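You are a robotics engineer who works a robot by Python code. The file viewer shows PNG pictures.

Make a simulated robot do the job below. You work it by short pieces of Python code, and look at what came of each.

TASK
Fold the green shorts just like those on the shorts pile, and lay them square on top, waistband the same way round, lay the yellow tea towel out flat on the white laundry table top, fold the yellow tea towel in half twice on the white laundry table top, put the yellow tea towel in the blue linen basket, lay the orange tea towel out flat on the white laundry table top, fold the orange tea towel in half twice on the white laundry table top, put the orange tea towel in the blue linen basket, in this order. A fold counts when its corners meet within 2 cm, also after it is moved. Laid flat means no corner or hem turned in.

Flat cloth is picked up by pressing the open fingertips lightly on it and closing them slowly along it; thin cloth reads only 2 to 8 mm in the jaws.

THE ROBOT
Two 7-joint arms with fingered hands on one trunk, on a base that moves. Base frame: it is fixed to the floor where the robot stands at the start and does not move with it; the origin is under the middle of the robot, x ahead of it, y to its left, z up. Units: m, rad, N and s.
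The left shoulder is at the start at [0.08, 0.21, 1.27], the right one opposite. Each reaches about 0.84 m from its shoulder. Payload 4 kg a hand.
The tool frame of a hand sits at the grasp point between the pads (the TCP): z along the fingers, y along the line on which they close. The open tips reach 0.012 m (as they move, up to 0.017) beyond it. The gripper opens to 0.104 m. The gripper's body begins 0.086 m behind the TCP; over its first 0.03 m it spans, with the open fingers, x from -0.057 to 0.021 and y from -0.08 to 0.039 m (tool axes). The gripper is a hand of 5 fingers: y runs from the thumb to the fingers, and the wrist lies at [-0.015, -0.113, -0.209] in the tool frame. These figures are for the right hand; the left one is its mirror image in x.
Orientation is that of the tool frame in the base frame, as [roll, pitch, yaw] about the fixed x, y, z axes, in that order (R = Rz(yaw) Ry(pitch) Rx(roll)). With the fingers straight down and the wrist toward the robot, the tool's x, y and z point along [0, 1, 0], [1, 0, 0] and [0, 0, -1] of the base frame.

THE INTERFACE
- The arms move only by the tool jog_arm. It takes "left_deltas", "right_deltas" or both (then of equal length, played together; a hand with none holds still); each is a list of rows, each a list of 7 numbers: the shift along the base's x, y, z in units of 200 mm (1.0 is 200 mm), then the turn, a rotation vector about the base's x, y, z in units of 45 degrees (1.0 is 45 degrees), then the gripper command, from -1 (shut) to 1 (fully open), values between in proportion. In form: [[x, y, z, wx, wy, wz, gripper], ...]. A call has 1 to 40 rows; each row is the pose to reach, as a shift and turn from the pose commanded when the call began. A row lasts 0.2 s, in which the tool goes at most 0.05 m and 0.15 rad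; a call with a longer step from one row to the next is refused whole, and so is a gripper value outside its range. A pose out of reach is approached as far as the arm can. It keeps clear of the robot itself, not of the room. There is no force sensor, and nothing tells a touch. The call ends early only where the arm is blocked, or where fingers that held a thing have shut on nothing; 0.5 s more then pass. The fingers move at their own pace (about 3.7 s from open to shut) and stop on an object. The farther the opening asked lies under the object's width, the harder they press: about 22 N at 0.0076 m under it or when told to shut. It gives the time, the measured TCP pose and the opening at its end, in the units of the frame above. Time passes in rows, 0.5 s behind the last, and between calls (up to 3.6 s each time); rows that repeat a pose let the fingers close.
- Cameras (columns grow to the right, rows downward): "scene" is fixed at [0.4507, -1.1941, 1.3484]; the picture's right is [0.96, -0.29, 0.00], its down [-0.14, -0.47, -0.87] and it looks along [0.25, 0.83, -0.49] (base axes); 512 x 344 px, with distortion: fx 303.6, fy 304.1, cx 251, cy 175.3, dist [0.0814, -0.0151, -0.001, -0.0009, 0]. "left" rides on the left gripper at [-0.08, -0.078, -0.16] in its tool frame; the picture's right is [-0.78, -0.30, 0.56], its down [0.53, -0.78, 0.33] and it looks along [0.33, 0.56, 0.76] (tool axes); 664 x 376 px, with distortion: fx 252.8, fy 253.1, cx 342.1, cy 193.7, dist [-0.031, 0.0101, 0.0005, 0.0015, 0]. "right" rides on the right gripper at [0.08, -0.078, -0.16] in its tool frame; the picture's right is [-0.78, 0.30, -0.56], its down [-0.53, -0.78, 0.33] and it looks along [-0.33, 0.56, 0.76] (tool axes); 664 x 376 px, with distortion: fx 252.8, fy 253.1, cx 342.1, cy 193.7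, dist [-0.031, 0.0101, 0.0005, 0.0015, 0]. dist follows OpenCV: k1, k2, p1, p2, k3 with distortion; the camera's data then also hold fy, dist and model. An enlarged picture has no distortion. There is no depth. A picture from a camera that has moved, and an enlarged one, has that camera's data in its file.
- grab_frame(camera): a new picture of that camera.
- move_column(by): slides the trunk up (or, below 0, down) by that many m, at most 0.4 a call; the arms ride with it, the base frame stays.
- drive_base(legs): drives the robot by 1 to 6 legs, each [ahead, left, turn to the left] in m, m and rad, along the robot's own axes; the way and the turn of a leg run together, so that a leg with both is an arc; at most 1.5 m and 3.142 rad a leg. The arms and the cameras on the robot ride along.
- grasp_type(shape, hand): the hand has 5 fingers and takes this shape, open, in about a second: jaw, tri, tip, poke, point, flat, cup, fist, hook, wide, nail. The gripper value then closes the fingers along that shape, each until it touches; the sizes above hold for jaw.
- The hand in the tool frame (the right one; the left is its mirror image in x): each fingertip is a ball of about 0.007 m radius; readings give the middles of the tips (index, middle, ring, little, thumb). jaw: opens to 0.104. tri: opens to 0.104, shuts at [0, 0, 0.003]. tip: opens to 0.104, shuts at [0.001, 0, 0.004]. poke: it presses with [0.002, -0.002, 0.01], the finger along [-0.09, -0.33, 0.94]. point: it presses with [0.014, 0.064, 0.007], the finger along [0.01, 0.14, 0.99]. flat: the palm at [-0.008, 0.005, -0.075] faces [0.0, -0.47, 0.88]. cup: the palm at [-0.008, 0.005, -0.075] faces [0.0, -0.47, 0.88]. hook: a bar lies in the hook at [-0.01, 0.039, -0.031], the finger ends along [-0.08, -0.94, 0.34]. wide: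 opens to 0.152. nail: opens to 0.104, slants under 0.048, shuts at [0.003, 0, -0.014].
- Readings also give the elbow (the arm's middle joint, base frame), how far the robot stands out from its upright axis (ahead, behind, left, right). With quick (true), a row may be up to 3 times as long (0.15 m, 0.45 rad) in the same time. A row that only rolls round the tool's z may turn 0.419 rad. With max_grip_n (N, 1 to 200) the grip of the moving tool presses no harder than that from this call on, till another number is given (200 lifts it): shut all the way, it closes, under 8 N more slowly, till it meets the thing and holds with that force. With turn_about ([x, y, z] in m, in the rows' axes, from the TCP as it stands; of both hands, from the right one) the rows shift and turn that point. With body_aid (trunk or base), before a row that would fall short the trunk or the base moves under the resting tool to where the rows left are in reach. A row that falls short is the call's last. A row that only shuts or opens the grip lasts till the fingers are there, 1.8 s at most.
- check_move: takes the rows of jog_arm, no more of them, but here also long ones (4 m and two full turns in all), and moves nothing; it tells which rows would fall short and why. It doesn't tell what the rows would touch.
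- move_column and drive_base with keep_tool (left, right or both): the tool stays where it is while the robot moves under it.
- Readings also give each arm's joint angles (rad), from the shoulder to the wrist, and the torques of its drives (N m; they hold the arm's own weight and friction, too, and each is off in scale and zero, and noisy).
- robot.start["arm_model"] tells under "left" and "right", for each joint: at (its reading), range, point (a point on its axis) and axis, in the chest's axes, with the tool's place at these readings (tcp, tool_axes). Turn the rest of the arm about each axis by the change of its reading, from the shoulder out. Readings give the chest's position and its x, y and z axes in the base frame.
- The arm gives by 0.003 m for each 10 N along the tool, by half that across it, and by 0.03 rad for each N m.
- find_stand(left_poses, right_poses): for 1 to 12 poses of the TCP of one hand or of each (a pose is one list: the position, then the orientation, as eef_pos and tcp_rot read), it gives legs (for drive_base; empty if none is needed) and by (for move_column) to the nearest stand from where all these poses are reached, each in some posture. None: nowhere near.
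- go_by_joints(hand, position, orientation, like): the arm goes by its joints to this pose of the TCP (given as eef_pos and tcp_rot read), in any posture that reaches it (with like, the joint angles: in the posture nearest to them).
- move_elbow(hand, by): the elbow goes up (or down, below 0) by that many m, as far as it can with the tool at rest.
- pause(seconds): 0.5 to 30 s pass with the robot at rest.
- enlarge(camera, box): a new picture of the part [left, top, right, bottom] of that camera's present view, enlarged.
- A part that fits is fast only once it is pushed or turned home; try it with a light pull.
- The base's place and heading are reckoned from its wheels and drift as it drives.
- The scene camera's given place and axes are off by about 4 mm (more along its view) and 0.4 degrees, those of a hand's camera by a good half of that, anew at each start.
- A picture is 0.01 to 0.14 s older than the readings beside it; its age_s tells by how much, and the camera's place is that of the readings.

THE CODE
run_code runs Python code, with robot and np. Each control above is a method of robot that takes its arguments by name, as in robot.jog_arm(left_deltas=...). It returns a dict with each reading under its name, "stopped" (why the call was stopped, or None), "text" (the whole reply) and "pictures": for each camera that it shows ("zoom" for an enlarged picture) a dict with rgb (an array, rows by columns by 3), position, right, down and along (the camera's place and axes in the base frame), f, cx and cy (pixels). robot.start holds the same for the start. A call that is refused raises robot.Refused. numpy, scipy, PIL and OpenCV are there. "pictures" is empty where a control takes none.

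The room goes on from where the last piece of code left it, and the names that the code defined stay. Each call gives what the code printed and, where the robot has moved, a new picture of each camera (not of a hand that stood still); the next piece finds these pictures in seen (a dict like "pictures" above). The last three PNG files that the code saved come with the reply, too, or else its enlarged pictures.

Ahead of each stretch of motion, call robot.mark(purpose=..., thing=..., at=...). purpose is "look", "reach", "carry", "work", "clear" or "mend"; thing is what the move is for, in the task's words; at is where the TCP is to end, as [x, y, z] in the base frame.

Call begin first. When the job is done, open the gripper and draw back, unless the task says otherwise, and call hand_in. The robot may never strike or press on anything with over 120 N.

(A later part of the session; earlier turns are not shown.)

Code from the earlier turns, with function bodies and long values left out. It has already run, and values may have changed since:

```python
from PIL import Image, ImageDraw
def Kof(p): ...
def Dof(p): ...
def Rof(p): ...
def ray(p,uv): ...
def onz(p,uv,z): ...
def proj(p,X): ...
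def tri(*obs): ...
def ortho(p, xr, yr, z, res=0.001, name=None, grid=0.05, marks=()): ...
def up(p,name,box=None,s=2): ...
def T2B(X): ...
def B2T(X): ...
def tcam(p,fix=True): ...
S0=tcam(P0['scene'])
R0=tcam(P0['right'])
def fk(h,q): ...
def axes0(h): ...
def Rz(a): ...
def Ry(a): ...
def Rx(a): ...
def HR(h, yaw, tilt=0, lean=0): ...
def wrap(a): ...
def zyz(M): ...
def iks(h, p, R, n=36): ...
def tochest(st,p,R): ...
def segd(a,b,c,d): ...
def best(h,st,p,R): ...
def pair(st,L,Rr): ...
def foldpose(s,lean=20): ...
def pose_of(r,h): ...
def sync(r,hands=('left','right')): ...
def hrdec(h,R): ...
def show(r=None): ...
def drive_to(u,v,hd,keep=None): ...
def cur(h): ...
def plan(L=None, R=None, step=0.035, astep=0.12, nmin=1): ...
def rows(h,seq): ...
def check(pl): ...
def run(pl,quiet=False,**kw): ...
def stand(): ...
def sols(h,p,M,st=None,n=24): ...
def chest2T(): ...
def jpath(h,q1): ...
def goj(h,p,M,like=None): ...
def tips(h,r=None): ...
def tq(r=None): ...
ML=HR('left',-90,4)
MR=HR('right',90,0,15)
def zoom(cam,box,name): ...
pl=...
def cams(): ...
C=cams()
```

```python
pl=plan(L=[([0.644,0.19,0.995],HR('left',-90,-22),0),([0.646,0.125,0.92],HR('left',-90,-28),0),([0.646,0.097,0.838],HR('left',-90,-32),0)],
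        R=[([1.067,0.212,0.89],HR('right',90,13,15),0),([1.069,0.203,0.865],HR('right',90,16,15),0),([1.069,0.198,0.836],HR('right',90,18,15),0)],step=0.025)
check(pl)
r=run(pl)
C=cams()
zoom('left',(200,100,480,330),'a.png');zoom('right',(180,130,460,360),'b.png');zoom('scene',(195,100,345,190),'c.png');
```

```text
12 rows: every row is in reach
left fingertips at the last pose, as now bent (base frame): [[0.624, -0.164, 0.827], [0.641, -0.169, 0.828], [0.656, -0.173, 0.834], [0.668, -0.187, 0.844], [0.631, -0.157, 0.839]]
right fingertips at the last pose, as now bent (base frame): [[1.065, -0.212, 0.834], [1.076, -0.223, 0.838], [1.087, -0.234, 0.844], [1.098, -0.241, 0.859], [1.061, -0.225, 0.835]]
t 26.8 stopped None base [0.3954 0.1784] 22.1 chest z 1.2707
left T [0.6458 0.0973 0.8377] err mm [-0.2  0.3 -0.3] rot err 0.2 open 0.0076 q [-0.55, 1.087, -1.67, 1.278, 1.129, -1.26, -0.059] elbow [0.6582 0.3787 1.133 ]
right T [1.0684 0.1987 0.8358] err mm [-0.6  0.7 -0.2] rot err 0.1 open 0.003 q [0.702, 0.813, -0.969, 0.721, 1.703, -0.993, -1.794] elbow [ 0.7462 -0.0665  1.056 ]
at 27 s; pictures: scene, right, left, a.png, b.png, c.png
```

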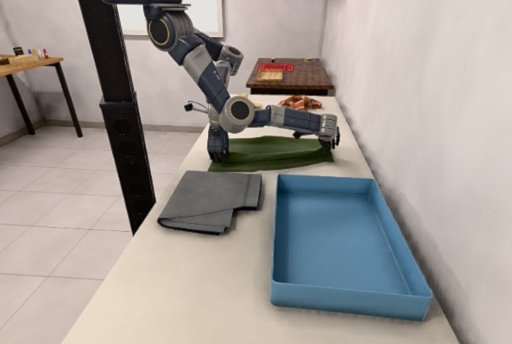

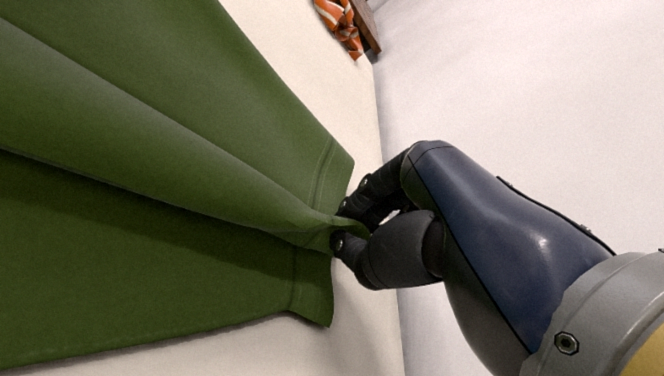

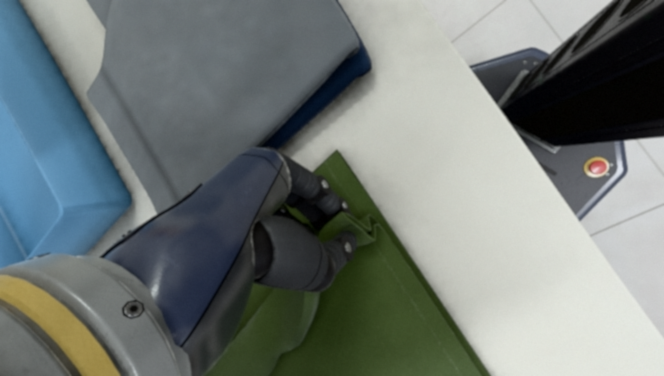

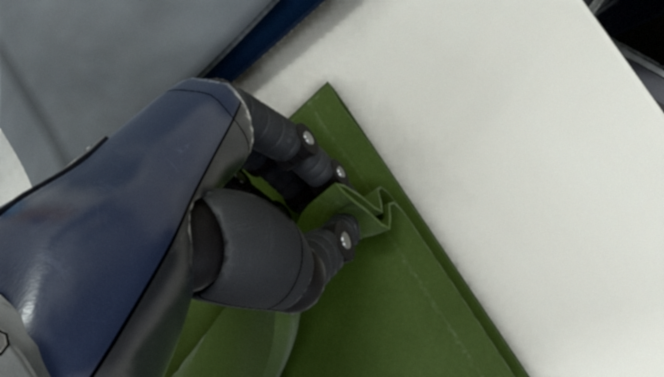

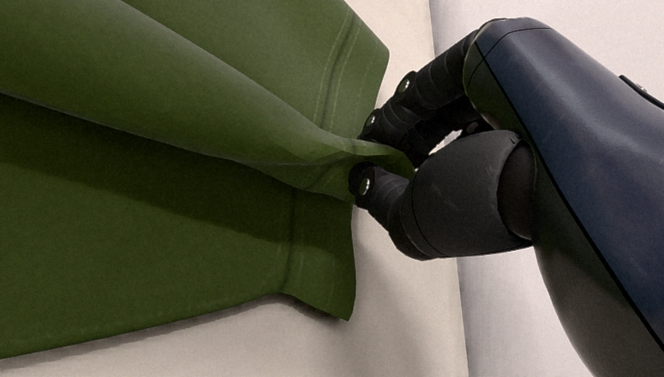

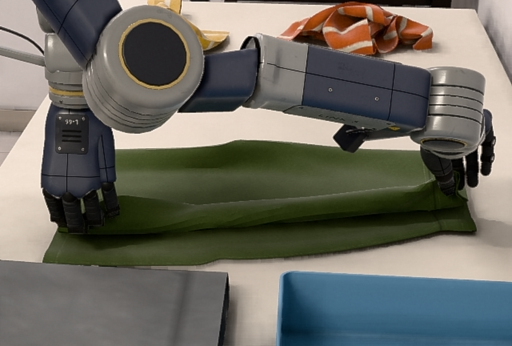

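```python
ortho(C['left'],(0.52,0.85),(-0.08,0.30),0.812,res=0.0005,name='a.png',grid=0.02)
ortho(C['right'],(0.75,1.15),(0.05,0.45),0.815,res=0.0005,name='b.png',grid=0.02)
zs=zoom('scene',(200,120,290,180),'c.png')
print(onz(C['left'],(336,150),0.808),onz(C['right'],(331,326),0.814),onz(C['right'],(355,163),0.815))
```

```text
[0.6218 0.0302 0.808 ] [1.0937 0.1495 0.814 ] [1.1161 0.3691 0.815 ]
at 27 s; pictures: a.png, b.png, c.png
```

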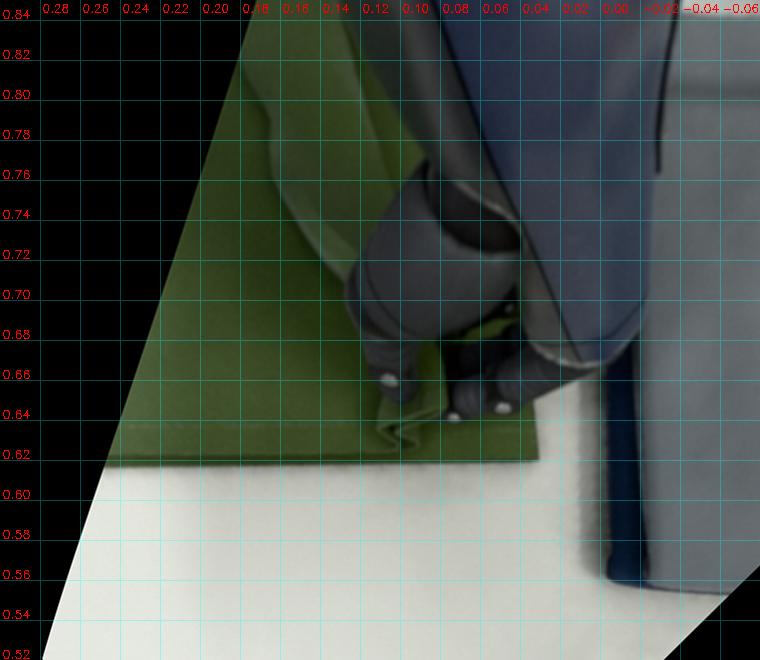

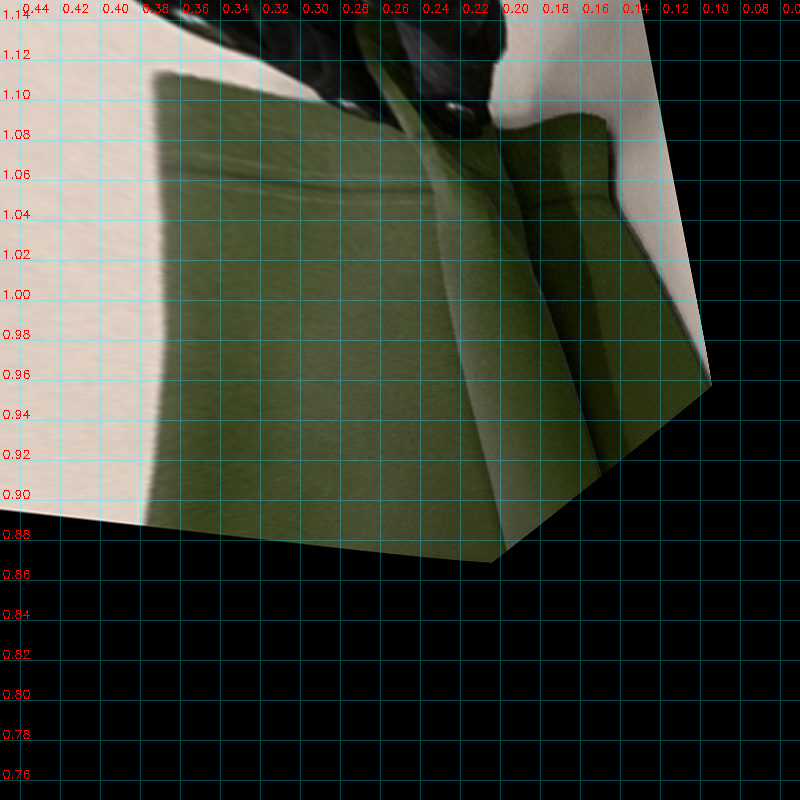

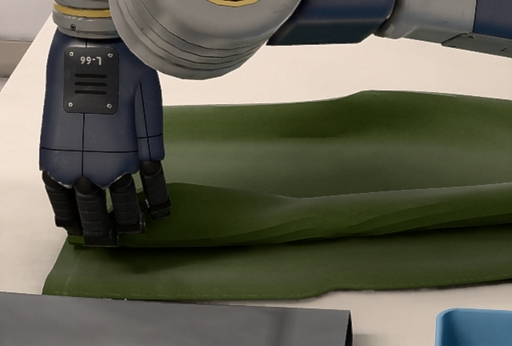

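```python
SOFF=np.array([0.012,-0.015,0.0])
def scam(p,off=None):
    q=dict(p); q['position']=p['position']+(SOFF if off is None else off); return q
print('scene hem corner',onz(zs,(43,293),0.808))
zl2=zoom('left',(160,250,400,376),'a.png')
def curve(p,uv,us):
    o,d=ray(p,uv); return [ (o+d*(z-o[2])/d[2]).round(3).tolist() for z in us]
print(curve(scam(zs),(300,197),[0.82,0.84,0.86,0.88]))
print(curve(C['left'],(303,343),[0.82,0.84,0.86,0.88]))
print(curve(C['left'],(275,356),[0.82,0.84,0.86,0.88]))
print(curve(C['right'],(0,22),[0.82,0.84,0.86,0.88]),curve(C['right'],(150,110),[0.82,0.84,0.86,0.88]))
print(curve(scam(zs),(505,185),[0.82,0.84,0.86,0.88]))
```

```text
scene hem corner [0.6128 0.0396 0.808 ]
[[0.78, 0.161, 0.82], [0.784, 0.119, 0.84], [0.788, 0.077, 0.86], [0.792, 0.036, 0.88]]
[[0.75, 0.161, 0.82], [0.731, 0.153, 0.84], [0.712, 0.144, 0.86], [0.693, 0.136, 0.88]]
[[0.79, 0.162, 0.82], [0.767, 0.153, 0.84], [0.744, 0.145, 0.86], [0.72, 0.136, 0.88]]
[[0.879, 0.19, 0.82], [0.891, 0.172, 0.84], [0.903, 0.154, 0.86], [0.915, 0.136, 0.88]] [[0.929, 0.202, 0.82], [0.933, 0.182, 0.84], [0.936, 0.162, 0.86], [0.939, 0.142, 0.88]]
[[0.925, 0.196, 0.82], [0.923, 0.153, 0.84], [0.922, 0.11, 0.86], [0.92, 0.067, 0.88]]
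at 27 s; pictures: a.png
```

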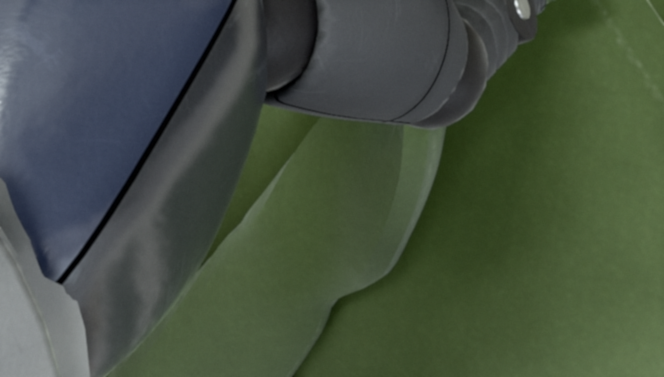

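```python
robot.mark(purpose='clear',thing='green shorts',at=T2B([0.646,0.04,0.90]).tolist())
pl=plan(L=[([0.646,0.090,0.840],HR('left',-90,-32),0.03,5),([0.646,0.06,0.845],HR('left',-90,-32),0.035,3),([0.646,0.04,0.865],HR('left',-90,-26),0.04,2),([0.646,0.05,0.91],HR('left',-90,-12),0.05)],
        R=[([1.069,0.191,0.836],HR('right',90,24,15),0.03),([1.069,0.162,0.838],HR('right',90,24,15),0.035),([1.069,0.135,0.858],HR('right',90,20,15),0.04),([1.05,0.13,0.91],HR('right',90,10,15),0.05)],step=0.025)
r=check(pl)
if 'every row' in r['text']:
    r=run(pl)
    C=cams()
    ortho(C['left'],(0.5,1.15),(-0.1,0.45),0.812,res=0.0008,name='a.png');ortho(C['right'],(0.6,1.2),(-0.05,0.5),0.812,res=0.0008,name='b.png');zs=zoom('scene',(195,100,345,190),'c.png');
```

```text
13 rows: every row is in reach
left fingertips at the last pose, as now bent (base frame): [[0.605, -0.21, 0.903], [0.621, -0.215, 0.904], [0.638, -0.217, 0.909], [0.651, -0.228, 0.92], [0.614, -0.2, 0.911]]
right fingertips at the last pose, as now bent (base frame): [[1.021, -0.268, 0.906], [1.032, -0.279, 0.911], [1.044, -0.288, 0.918], [1.055, -0.294, 0.933], [1.017, -0.281, 0.909]]
t 30.5 stopped None base [0.3954 0.1784] 22.1 chest z 1.2718
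left T [0.6451 0.0507 0.9095] err mm [-0.9  0.7 -0.5] rot err 0.2 open 0.0492 q [-0.398, 1.096, -1.559, 1.511, 1.112, -1.117, -0.054] elbow [0.6584 0.4199 1.134 ]
right T [1.0496 0.1301 0.9097] err mm [-0.4  0.1 -0.3] rot err 0.3 open 0.049 q [0.99, 0.881, -1.119, 1.108, 1.52, -1.129, -1.473] elbow [ 0.7279 -0.1293  1.074 ]
at 31 s; pictures: scene, right, left, a.png, b.png, c.png
```

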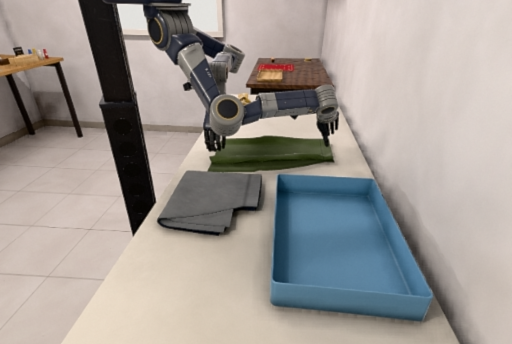

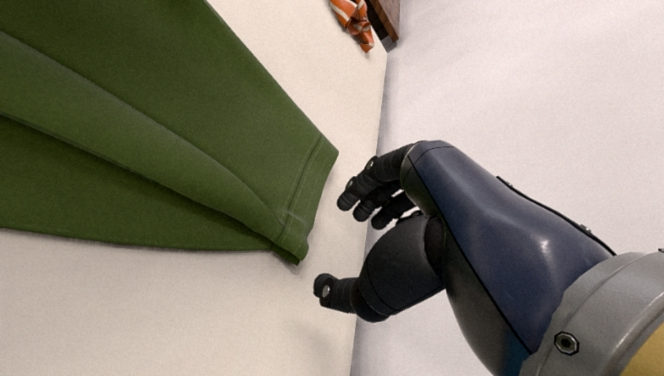

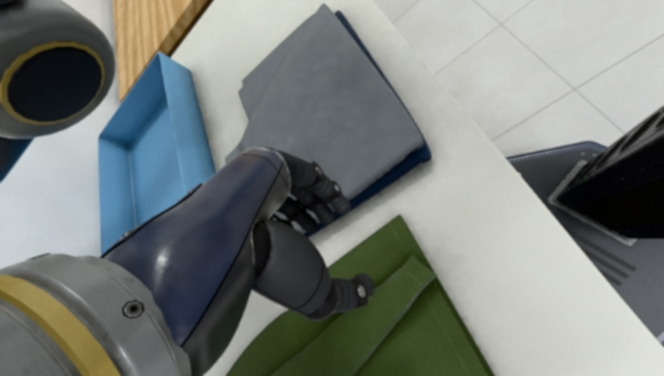

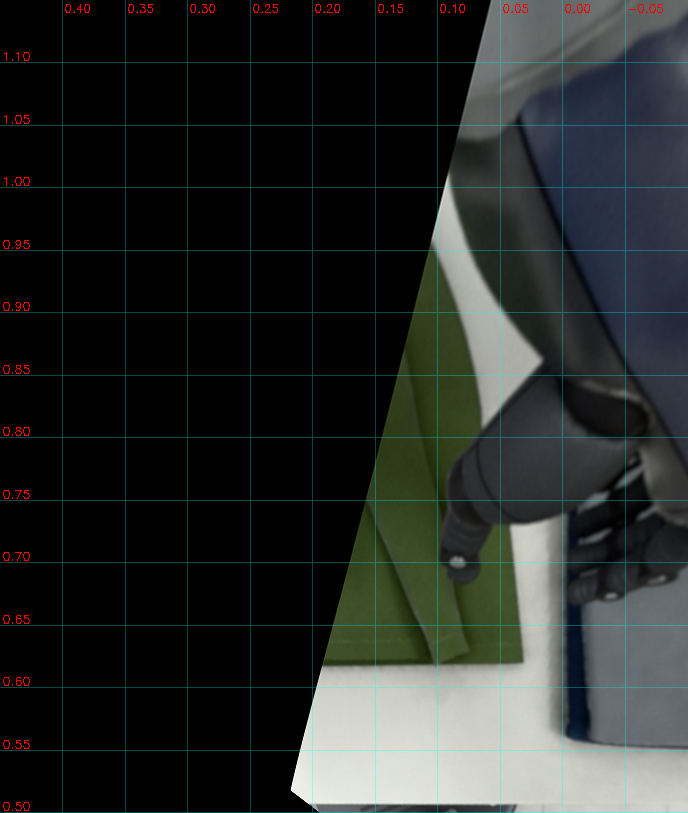

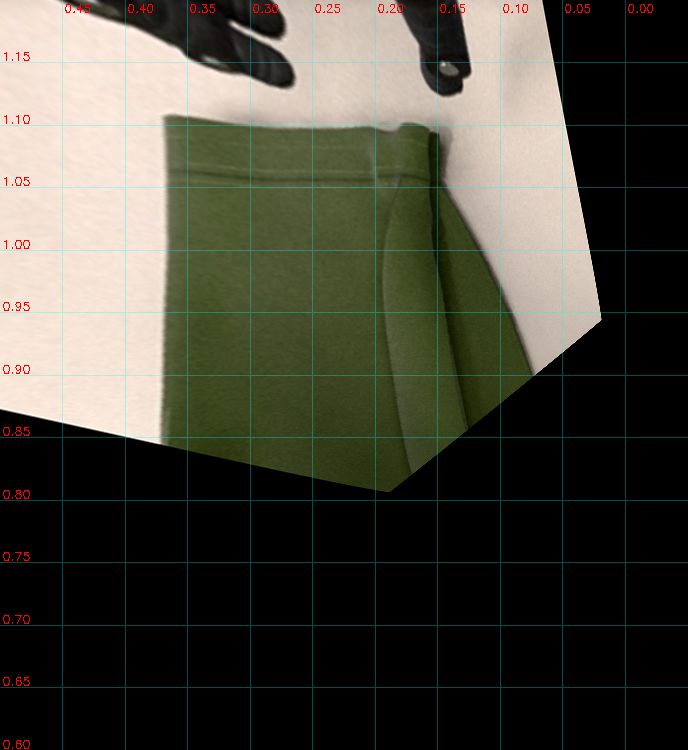

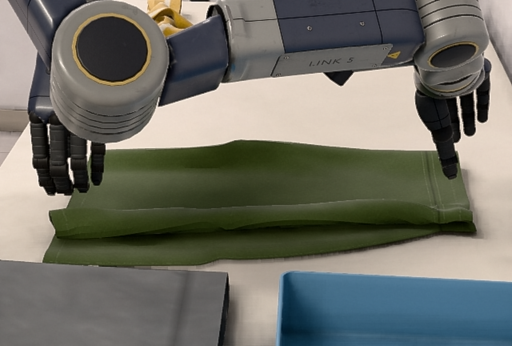

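```python
robot.mark(purpose='mend',thing='green shorts',at=T2B([0.82,0.0,0.865]).tolist())
Ms=HR('right',90,-20,0)
def attip(M,tip,loc): return np.array(tip)-M@np.array(loc)
FL=(0,0.059,0.004)
LA=([0.72,0.38,0.96],HR('left',-60,0),0.06)
pl=plan(L=[([0.68,0.28,0.95],HR('left',-70,0),0.06),LA,LA,LA,LA,LA],
        R=[(attip(Ms,[0.90,0.21,0.885],FL),Ms,0.104),(attip(Ms,[0.82,0.21,0.85],FL),Ms,0.104),(attip(Ms,[0.82,0.205,0.818],FL),Ms,0.104,2),(attip(Ms,[0.82,0.15,0.8185],FL),Ms,0.104,4),(attip(Ms,[0.82,0.10,0.828],FL),Ms,0.104,4),(attip(Ms,[0.82,0.05,0.842],FL),Ms,0.104,3)],step=0.03)
r=check(pl)
if 'every row' in r['text']:
    r=run(pl)
    C=cams()
    ortho(C['left'],(0.5,1.15),(-0.1,0.45),0.812,res=0.0008,name='a.png');ortho(C['right'],(0.5,1.2),(-0.05,0.5),0.812,res=0.0008,name='b.png');zs=zoom('scene',(195,100,345,190),'c.png');
```

```text
25 rows: every row is in reach
left fingertips at the last pose, as now bent (base frame): [[0.808, 0.043, 0.956], [0.825, 0.045, 0.956], [0.842, 0.048, 0.96], [0.857, 0.048, 0.972], [0.806, 0.108, 0.957]]
right fingertips at the last pose, as now bent (base frame): [[0.761, -0.288, 0.851], [0.776, -0.294, 0.851], [0.793, -0.3, 0.855], [0.809, -0.3, 0.866], [0.743, -0.346, 0.874]]
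t 36.7 stopped None base [0.3954 0.1784] 22.1 chest z 1.2706
left T [0.7193 0.3802 0.9604] err mm [-0.7  0.2  0.4] rot err 0.3 open 0.0591 q [0.937, 1.148, -1.689, 1.922, 1.438, -1.03, -0.517] elbow [0.4388 0.6732 1.15  ]
right T [ 0.8194 -0.0033  0.8657] err mm [-0.6  0.8 -0.2] rot err 0.2 open 0.1019 q [1.686, 0.941, -1.806, 1.838, 1.148, -1.372, -0.974] elbow [ 0.5989 -0.2282  1.0981]
at 37 s; pictures: scene, right, left, a.png, b.png, c.png
```

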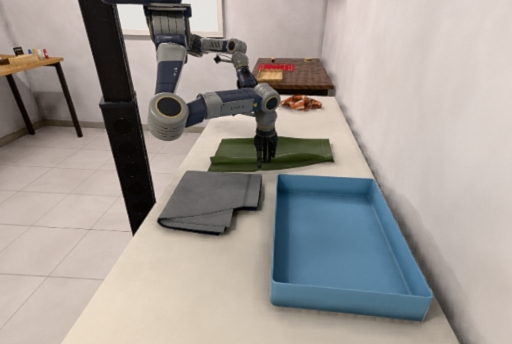

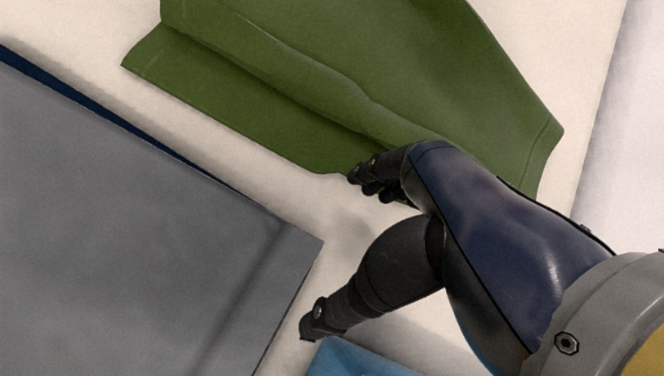

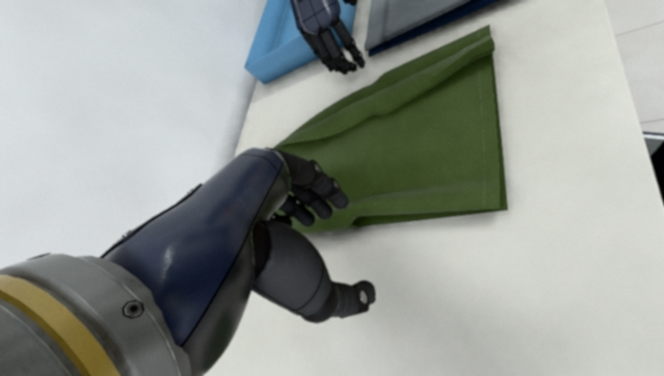

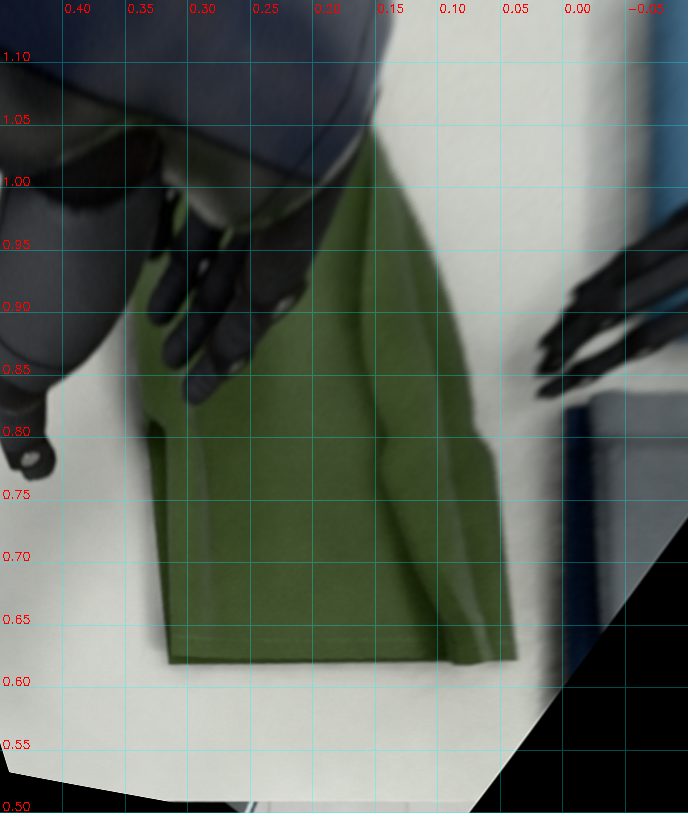

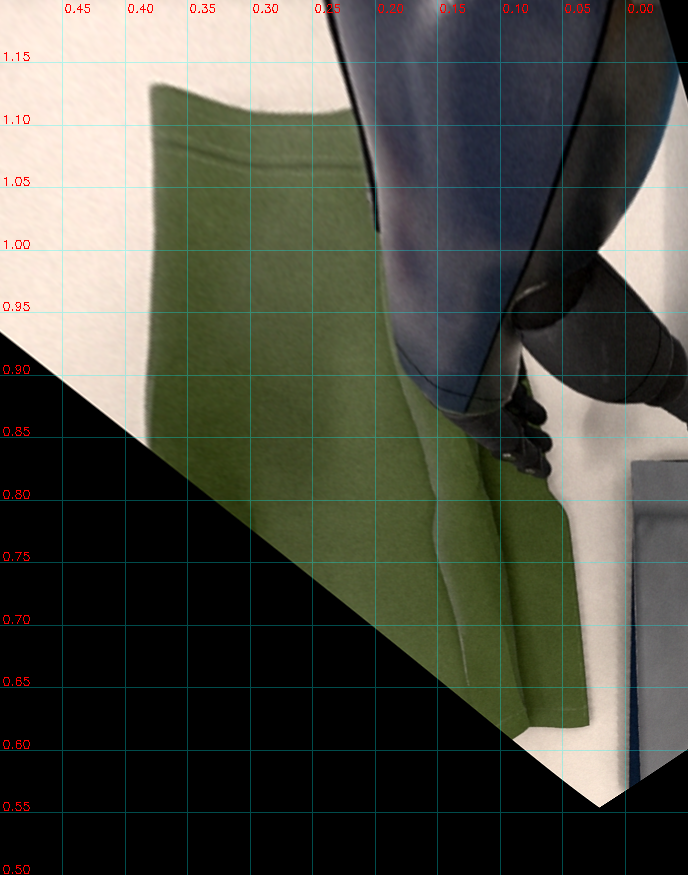

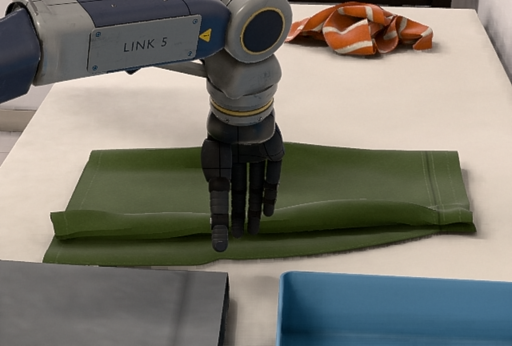

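```python
zl=zoom('left',(300,10,520,150),'a.png'); zr=zoom('right',(110,0,430,190),'b.png'); zs=zoom('scene',(203,140,263,180),'c.png')
```

```text
at 37 s; pictures: a.png, b.png, c.png
```

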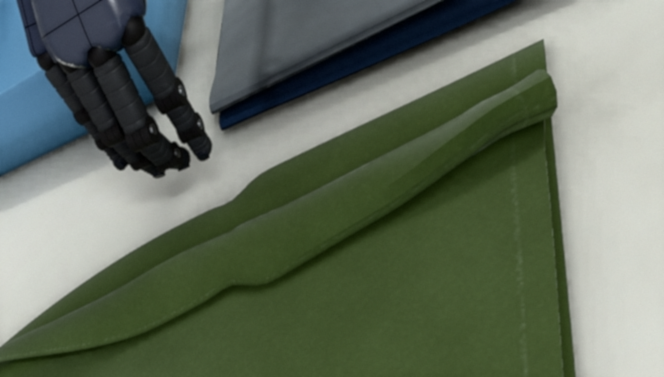

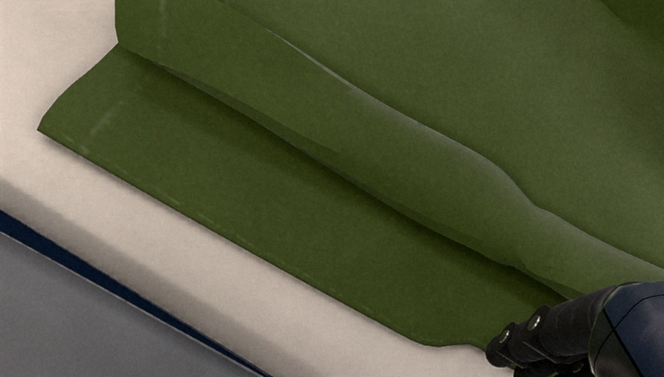

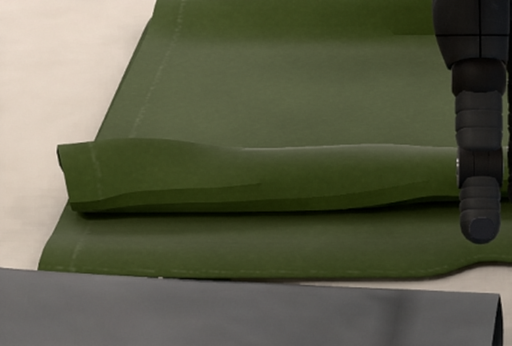

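```python
print('notch',tri((zl,(231,287)),(zr,(533,204))))
print('low notch',tri((zl,(232,201)),(zr,(478,345))))
print('low corner',tri((zl,(544,40)),(zr,(38,129))))
SOFF=np.array([0.008,-0.010,0])
print('hem flap corner',tri((zl,(556,112)),(scam(zs),(58,146))))
print('hem flap base',tri((zl,(549,72)),(zr,(118,42))), tri((zr,(118,42)),(scam(zs),(72,210))))
print('pile corner',tri((zl,(211,110)),(C['right'],(323,240))))
```

```text
notch (array([0.798 , 0.1471, 0.8164]), [0.0011, 0.0011])
low notch (array([0.813 , 0.0646, 0.806 ]), [0.0025, 0.0025])
low corner (array([0.6198, 0.0307, 0.8071]), [0.0015, 0.0015])
hem flap corner (array([0.6155, 0.1073, 0.829 ]), [0.0023, 0.0023])
hem flap base (array([0.6213, 0.0729, 0.8207]), [0.002, 0.002]) (array([0.6233, 0.0753, 0.8146]), [0.0026, 0.0026])
pile corner (array([ 0.824 , -0.005 ,  0.8264]), [0.0, 0.0])
at 37 s; pictures: none, as the robot has not moved
```

```python
robot.mark(purpose='mend',thing='green shorts',at=T2B([0.79,0.0,0.845]).tolist())
Mp=HR('left',-70,10)
pin=[0.80,0.29,0.818]
Ms=HR('right',90,-14,0)
pl=plan(L=[([0.78,0.31,0.88],Mp,0.02),(pin,Mp,0.01,4),(pin,Mp,0.01),(pin,Mp,0.01),(pin,Mp,0.01)],
        R=[(attip(Ms,[0.79,0.15,0.865],FL),Ms,0.104),(attip(Ms,[0.785,0.168,0.83],FL),Ms,0.104),(attip(Ms,[0.785,0.166,0.8145],FL),Ms,0.104,2),(attip(Ms,[0.785,0.055,0.8135],FL),Ms,0.104,10),(attip(Ms,[0.785,0.04,0.86],FL),Ms,0.104,2)],step=0.03)
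r=check(pl)
if 'every row' in r['text']:
    r=run(pl); tq()
    C=cams()
    ortho(C['right'],(0.5,1.2),(-0.05,0.5),0.812,res=0.0008,name='b.png');zs=zoom('scene',(195,100,345,190),'c.png');
```

```text
23 rows: every row is in reach
left fingertips at the last pose, as now bent (base frame): [[0.842, -0.075, 0.821], [0.859, -0.076, 0.821], [0.876, -0.077, 0.825], [0.891, -0.076, 0.837], [0.851, -0.001, 0.809]]
right fingertips at the last pose, as now bent (base frame): [[0.734, -0.26, 0.861], [0.75, -0.267, 0.86], [0.766, -0.271, 0.864], [0.781, -0.276, 0.883], [0.696, -0.368, 0.89]]
t 41.8 stopped None base [0.3954 0.1784] 22.1 chest z 1.2716
left T [0.7995 0.2891 0.8186] err mm [-0.5 -0.9  0.6] rot err 0.2 open 0.0115 q [0.525, 0.813, -1.649, 1.288, 1.587, -0.792, -1.112] elbow [0.5098 0.5879 1.067 ]
right T [ 0.7843 -0.0159  0.8781] err mm [-0.7  0.4 -0.1] rot err 0.3 open 0.1019 q [1.754, 1.307, -2.068, 1.936, 1.484, -0.984, -1.023] elbow [ 0.5937 -0.2758  1.203 ]
   left tq [0.79, 8.95, 3.14, 3.27, 0.16, 0.11, -0.06] tips z [0.8096 0.8099 0.8138 0.826  0.8061] local [ 0.0124  0.0042  0.0119  0.0038 -0.0136  0.0032]
   right tq [-0.55, 7.76, 3.43, 2.71, 0.35, 0.38, -0.03] tips z [0.8535 0.8528 0.8563 0.8762 0.8832] local [ 0.0587  0.0036  0.0591  0.0042 -0.0587  0.0021]
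at 42 s; pictures: scene, right, left, b.png, c.png
```

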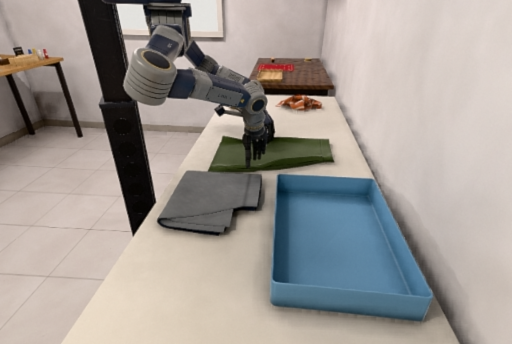

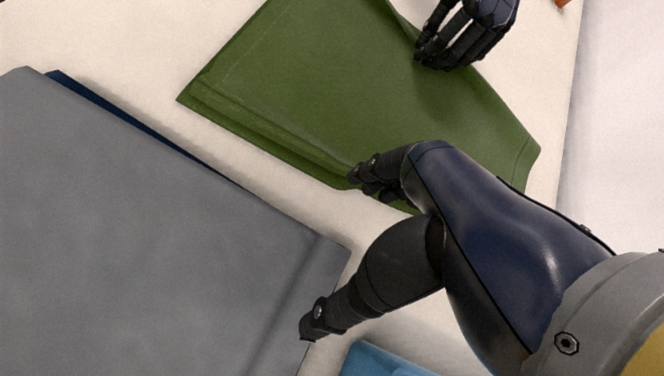

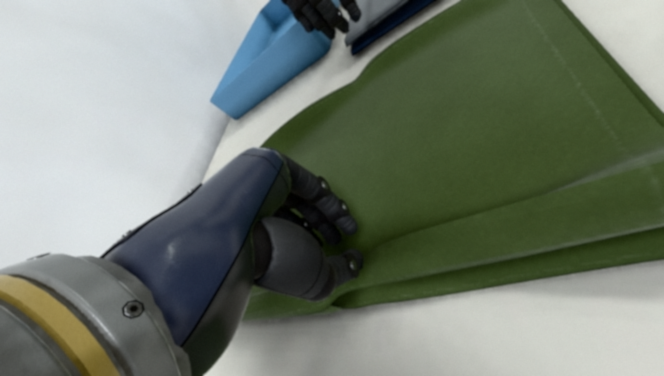

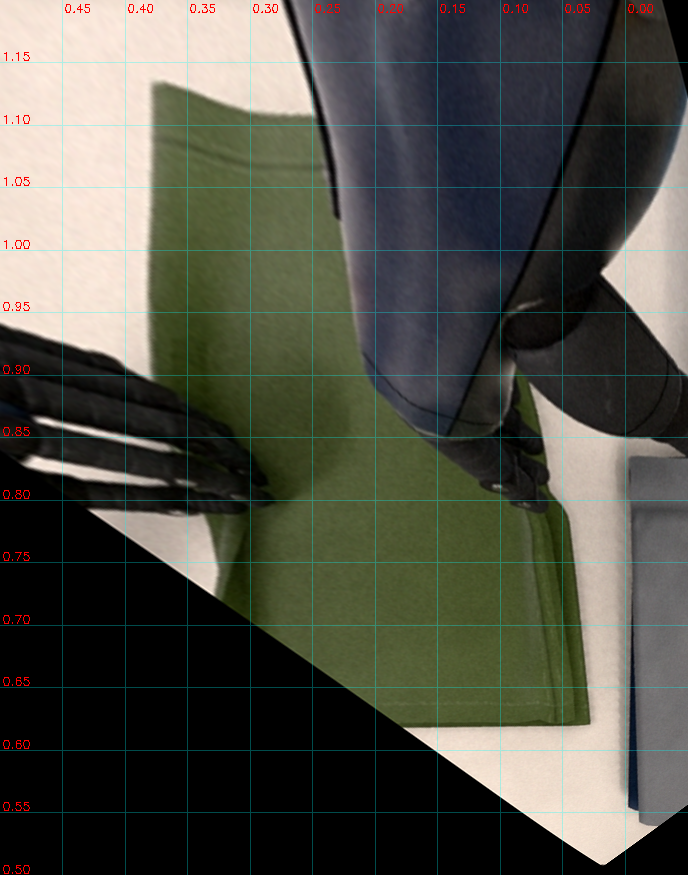

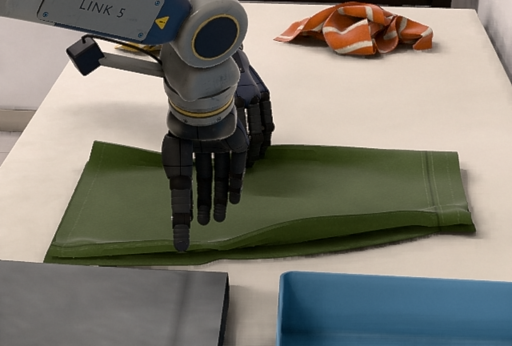

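```python
zr=zoom('right',(160,40,380,200),'a.png'); zs=zoom('scene',(203,140,273,185),'b.png'); zs2=zoom('scene',(265,130,340,180),'c.png')
```

```text
at 42 s; pictures: a.png, b.png, c.png
```

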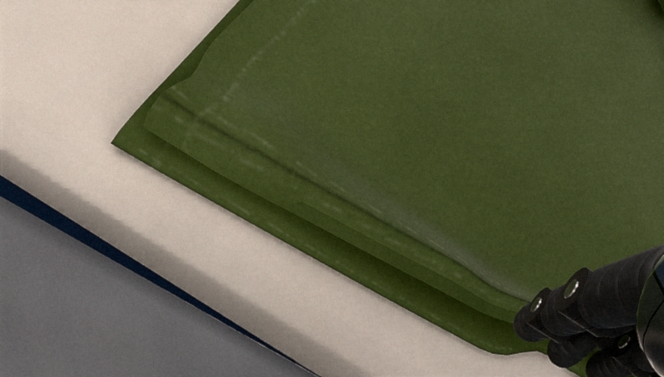

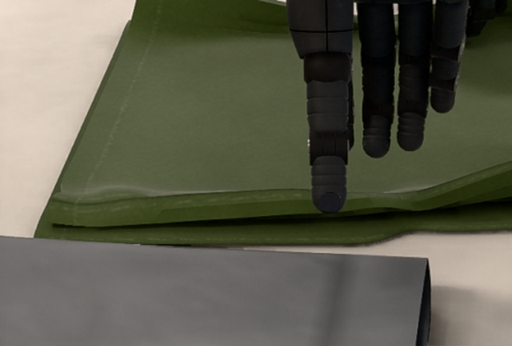

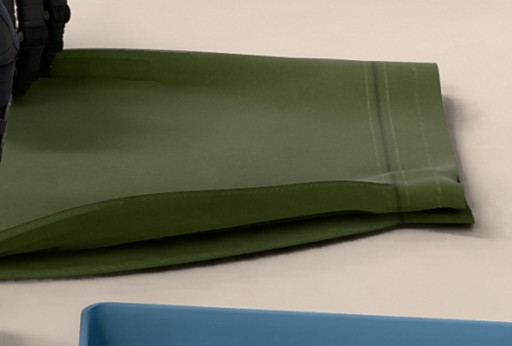

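```python
print('low corner',tri((zr,(112,143)),(scam(zs),(34,238))))
print('seam corner',tri((zr,(168,88)),(scam(zs),(54,196))))
print('outer',tri((zr,(145,122)),(scam(zs),(52,224))))
for z in (0.81,0.815,0.82,0.825): print(z,onz(zr,(168,88),z),onz(zr,(145,122),z), onz(zr,(500,291),z))
print(curve(scam(zs2),(200,191),[0.81,0.82,0.83,0.84]),curve(scam(zs2),(200,228),[0.81,0.82]),curve(scam(zs2),(200,264),[0.805]))
print(curve(scam(zs2),(458,180),[0.82,0.83]),curve(scam(zs2),(462,208),[0.81,0.82]),curve(scam(zs2),(472,223),[0.805,0.81]))
```

```text
low corner (array([0.6202, 0.03  , 0.8068]), [0.0005, 0.0005])
seam corner (array([0.625 , 0.0566, 0.8174]), [0.0008, 0.0008])
outer (array([0.6252, 0.0438, 0.8081]), [0.0019, 0.0019])
0.81 [0.6217 0.06   0.81  ] [0.6239 0.043  0.81  ] [0.778  0.0758 0.81  ]
0.815 [0.6234 0.0577 0.815 ] [0.6255 0.0411 0.815 ] [0.7765 0.0731 0.815 ]
0.82 [0.6251 0.0554 0.82  ] [0.6271 0.0391 0.82  ] [0.775  0.0705 0.82  ]
0.825 [0.6268 0.053  0.825 ] [0.6288 0.0371 0.825 ] [0.7734 0.0678 0.825 ]
[[0.943, 0.173, 0.81], [0.941, 0.152, 0.82], [0.94, 0.131, 0.83], [0.939, 0.111, 0.84]] [[0.942, 0.125, 0.81], [0.94, 0.105, 0.82]] [[0.941, 0.09, 0.805]]
[[1.091, 0.182, 0.82], [1.087, 0.161, 0.83]] [[1.093, 0.166, 0.81], [1.089, 0.145, 0.82]] [[1.098, 0.157, 0.805], [1.096, 0.147, 0.81]]
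at 42 s; pictures: none, as the robot has not moved
```

```python
def WP(u,vc,z,tilt=0,sep=0.135,yaw=20,lean=-8):
    return (([u,vc+sep/2,z],Ry(-np.radians(tilt))@HR('left',-yaw,0,lean)),([u,vc-sep/2,z],Ry(-np.radians(tilt))@HR('right',yaw,0,lean)))
def pr(st,P): 
    x=pair(st,*P); return tuple(None if a is None else float(a) for a in x)
for zc in(1.27,):
  for bu in (0.38,0.40,0.42):
    st=(bu,0.24,0,zc); print(st,[pr(st,WP(u,0.2475,z,t)) for u,z,t in[(1.075,0.815,0),(0.95,1.0,10),(0.85,1.15,20),(0.8,1.3,30)]])
for zc in(1.27,1.36,1.44):
  for bu in (0.15,0.2,0.25):
    st=(bu,-0.105,0,zc); print(st,[pr(st,WP(u,-0.105,z,t)) for u,z,t in[(0.8,1.3,30),(0.68,1.17,20),(0.56,1.06,10),(0.68,1.0,0),(0.79,0.855,-15),(0.83,0.9,-15)]])
# pile from the close right view
Rp=C['right']
for z in (0.826,0.83,0.835): print(z,onz(Rp,(349,249),z),onz(Rp,(27,66),z))
ortho(Rp,(0.5,0.9),(-0.35,0.1),0.83,res=0.0006,name='a.png',grid=0.02);
```

```text
(0.38, 0.24, 0, 1.27) [(0.3, 0.28, 0.135), (0.74, 0.74, 0.135), (0.4, 0.41, 0.135), (0.36, 0.37, 0.135)]
(0.4, 0.24, 0, 1.27) [(0.51, 0.5, 0.135), (0.75, 0.75, 0.135), (0.33, 0.35, 0.135), (0.31, 0.33, 0.135)]
(0.42, 0.24, 0, 1.27) [(0.67, 0.66, 0.135), (0.75, 0.75, 0.135), (0.26, 0.28, 0.135), (0.27, 0.27, 0.135)]
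(0.15, -0.105, 0, 1.27) [(0.51, 0.51, 0.135), (0.62, 0.62, 0.135), (0.3, 0.3, 0.135), (0.71, 0.71, 0.135), (0.53, 0.53, 0.135), (0.23, 0.23, 0.135)]
(0.2, -0.105, 0, 1.27) [(0.53, 0.53, 0.135), (0.46, 0.46, 0.135), (0.13, 0.13, 0.135), (0.69, 0.69, 0.135), (0.82, 0.82, 0.135), (0.73, 0.73, 0.135)]
(0.25, -0.105, 0, 1.27) [(0.54, 0.54, 0.135), (0.29, 0.29, 0.135), (None, None, None), (0.51, 0.51, 0.135), (0.75, 0.75, 0.135), (0.83, 0.83, 0.135)]
(0.15, -0.105, 0, 1.36) [(0.58, 0.58, 0.135), (0.62, 0.62, 0.135), (0.39, 0.39, 0.135), (0.71, 0.71, 0.135), (None, None, None), (None, None, None)]
(0.2, -0.105, 0, 1.36) [(0.59, 0.59, 0.135), (0.44, 0.44, 0.135), (0.25, 0.25, 0.135), (0.73, 0.73, 0.135), (0.59, 0.59, 0.135), (0.45, 0.45, 0.135)]
(0.25, -0.105, 0, 1.36) [(0.6, 0.6, 0.135), (0.26, 0.26, 0.135), (0.12, 0.12, 0.135), (0.63, 0.63, 0.135), (0.7, 0.7, 0.135), (0.79, 0.79, 0.135)]
(0.15, -0.105, 0, 1.44) [(0.61, 0.61, 0.135), (0.69, 0.69, 0.135), (0.5, 0.5, 0.135), (0.72, 0.72, 0.135), (None, None, None), (None, None, None)]
(0.2, -0.105, 0, 1.44) [(0.61, 0.61, 0.135), (0.51, 0.51, 0.135), (0.44, 0.44, 0.135), (0.61, 0.61, 0.135), (None, None, None), (None, None, None)]
(0.25, -0.105, 0, 1.44) [(0.59, 0.59, 0.135), (0.35, 0.35, 0.135), (0.34, 0.34, 0.135), (0.55, 0.55, 0.135), (0.54, 0.54, 0.135), (0.49, 0.49, 0.135)]
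0.826 [ 0.8237 -0.0054  0.826 ] [ 0.5526 -0.0138  0.826 ]
0.83 [ 0.8216 -0.0062  0.83  ] [ 0.5552 -0.0145  0.83  ]
0.835 [ 0.8189 -0.0073  0.835 ] [ 0.5586 -0.0154  0.835 ]
at 42 s; pictures: a.png
```

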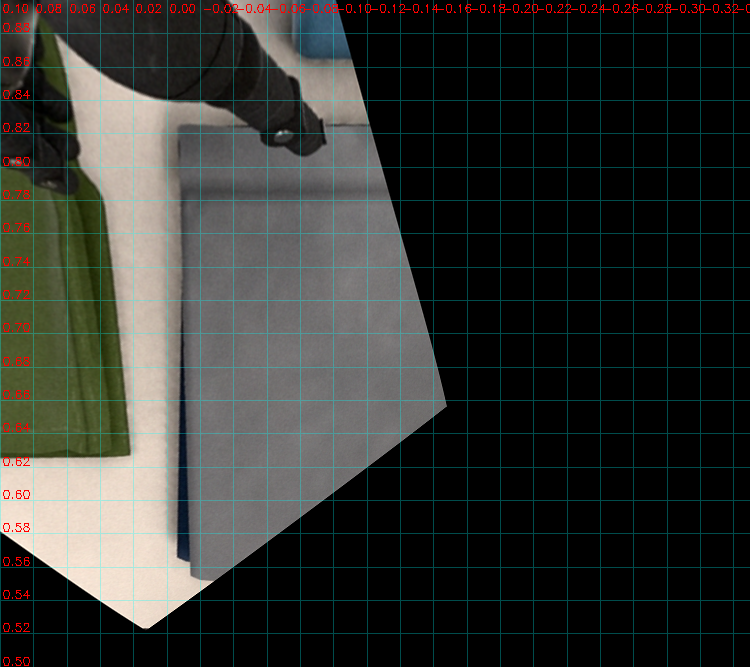

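```python
robot.mark(purpose='reach',thing='green shorts',at=T2B([1.075,0.18,0.815]).tolist())
pl=plan(L=[([0.80,0.295,0.86],HR('left',-68,5),0.02),([0.86,0.45,0.94],HR('left',-15,0,-8),0.045)],R=[([0.79,0.0,0.90],HR('right',88,-12),0.10),([0.92,0.24,0.94],HR('right',55,0,-8),0.045)])
r=check(pl)
if 'every row' in r['text']:
    run(pl)
    r=drive_to(0.41,0.235,0)
    A,B=WP(1.06,0.2475,0.875)
    pl=plan(L=[(*A,0.045)],R=[(*B,0.045)])
    r=check(pl)
    if 'every row' in r['text']:
        run(pl); C=cams()
        ortho(C['left'],(0.85,1.2),(0.05,0.45),0.812,res=0.0005,name='a.png',grid=0.02);ortho(C['right'],(0.85,1.2),(0.05,0.45),0.812,res=0.0005,name='b.png',grid=0.02)
```

```text
10 rows: every row is in reach
left fingertips at the last pose, as now bent (base frame): [[0.972, 0.074, 0.937], [0.982, 0.088, 0.935], [0.994, 0.101, 0.936], [1.005, 0.113, 0.946], [0.955, 0.095, 0.937]]
right fingertips at the last pose, as now bent (base frame): [[0.987, -0.092, 0.938], [0.996, -0.106, 0.934], [1.007, -0.121, 0.936], [1.013, -0.137, 0.953], [0.891, -0.161, 0.938]]
t 44.3 stopped None base [0.3954 0.1784] 22.1 chest z 1.271
left T [0.8592 0.45   0.9404] err mm [-0.8  0.   0.4] rot err 0.1 open 0.0442 q [0.742, 1.121, -1.562, 1.532, 1.152, -0.901, 0.173] elbow [0.4886 0.6548 1.141 ]
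right T [0.9187 0.241  0.9399] err mm [-1.3  1.  -0.1] rot err 0.1 open 0.043 q [0.974, 1.143, -1.651, 1.665, 1.166, -0.878, 0.182] elbow [ 0.7687 -0.1546  1.148 ]
t 46.0 stopped None base [0.4132 0.2358] 0.61 chest z 1.271
left T [0.942  0.3154 0.9406] err mm [0. 0. 0.] rot err 0.0 open 0.0442 q [0.742, 1.121, -1.562, 1.534, 1.152, -0.902, 0.173] elbow [0.6752 0.6434 1.141 ]
right T [0.919  0.099  0.9398] err mm [0. 0. 0.] rot err 0.0 open 0.0455 q [0.976, 1.141, -1.653, 1.667, 1.166, -0.876, 0.18] elbow [ 0.6319 -0.2112  1.148 ]
6 rows: every row is in reach
left fingertips at the last pose, as now bent (base frame): [[1.117, -0.139, 0.872], [1.129, -0.127, 0.869], [1.141, -0.114, 0.87], [1.154, -0.103, 0.881], [1.078, -0.094, 0.872]]
right fingertips at the last pose, as now bent (base frame): [[1.078, -0.234, 0.872], [1.078, -0.251, 0.87], [1.077, -0.267, 0.871], [1.08, -0.285, 0.881], [1.018, -0.238, 0.872]]
t 47.8 stopped None base [0.4132 0.2359] 0.61 chest z 1.2707
left T [1.0597 0.3155 0.8749] err mm [-0.3  0.5 -0.1] rot err 0.1 open 0.0442 q [0.41, 1.091, -1.473, 0.969, 1.075, -0.717, 0.29] elbow [0.7247 0.5708 1.13  ]
right T [1.0605 0.1805 0.8748] err mm [ 0.5  0.5 -0.2] rot err 0.1 open 0.0455 q [0.367, 1.11, -1.508, 0.96, 1.059, -0.705, 0.377] elbow [ 0.738  -0.0883  1.136 ]
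at 48 s; pictures: scene, right, left, a.png, b.png
```

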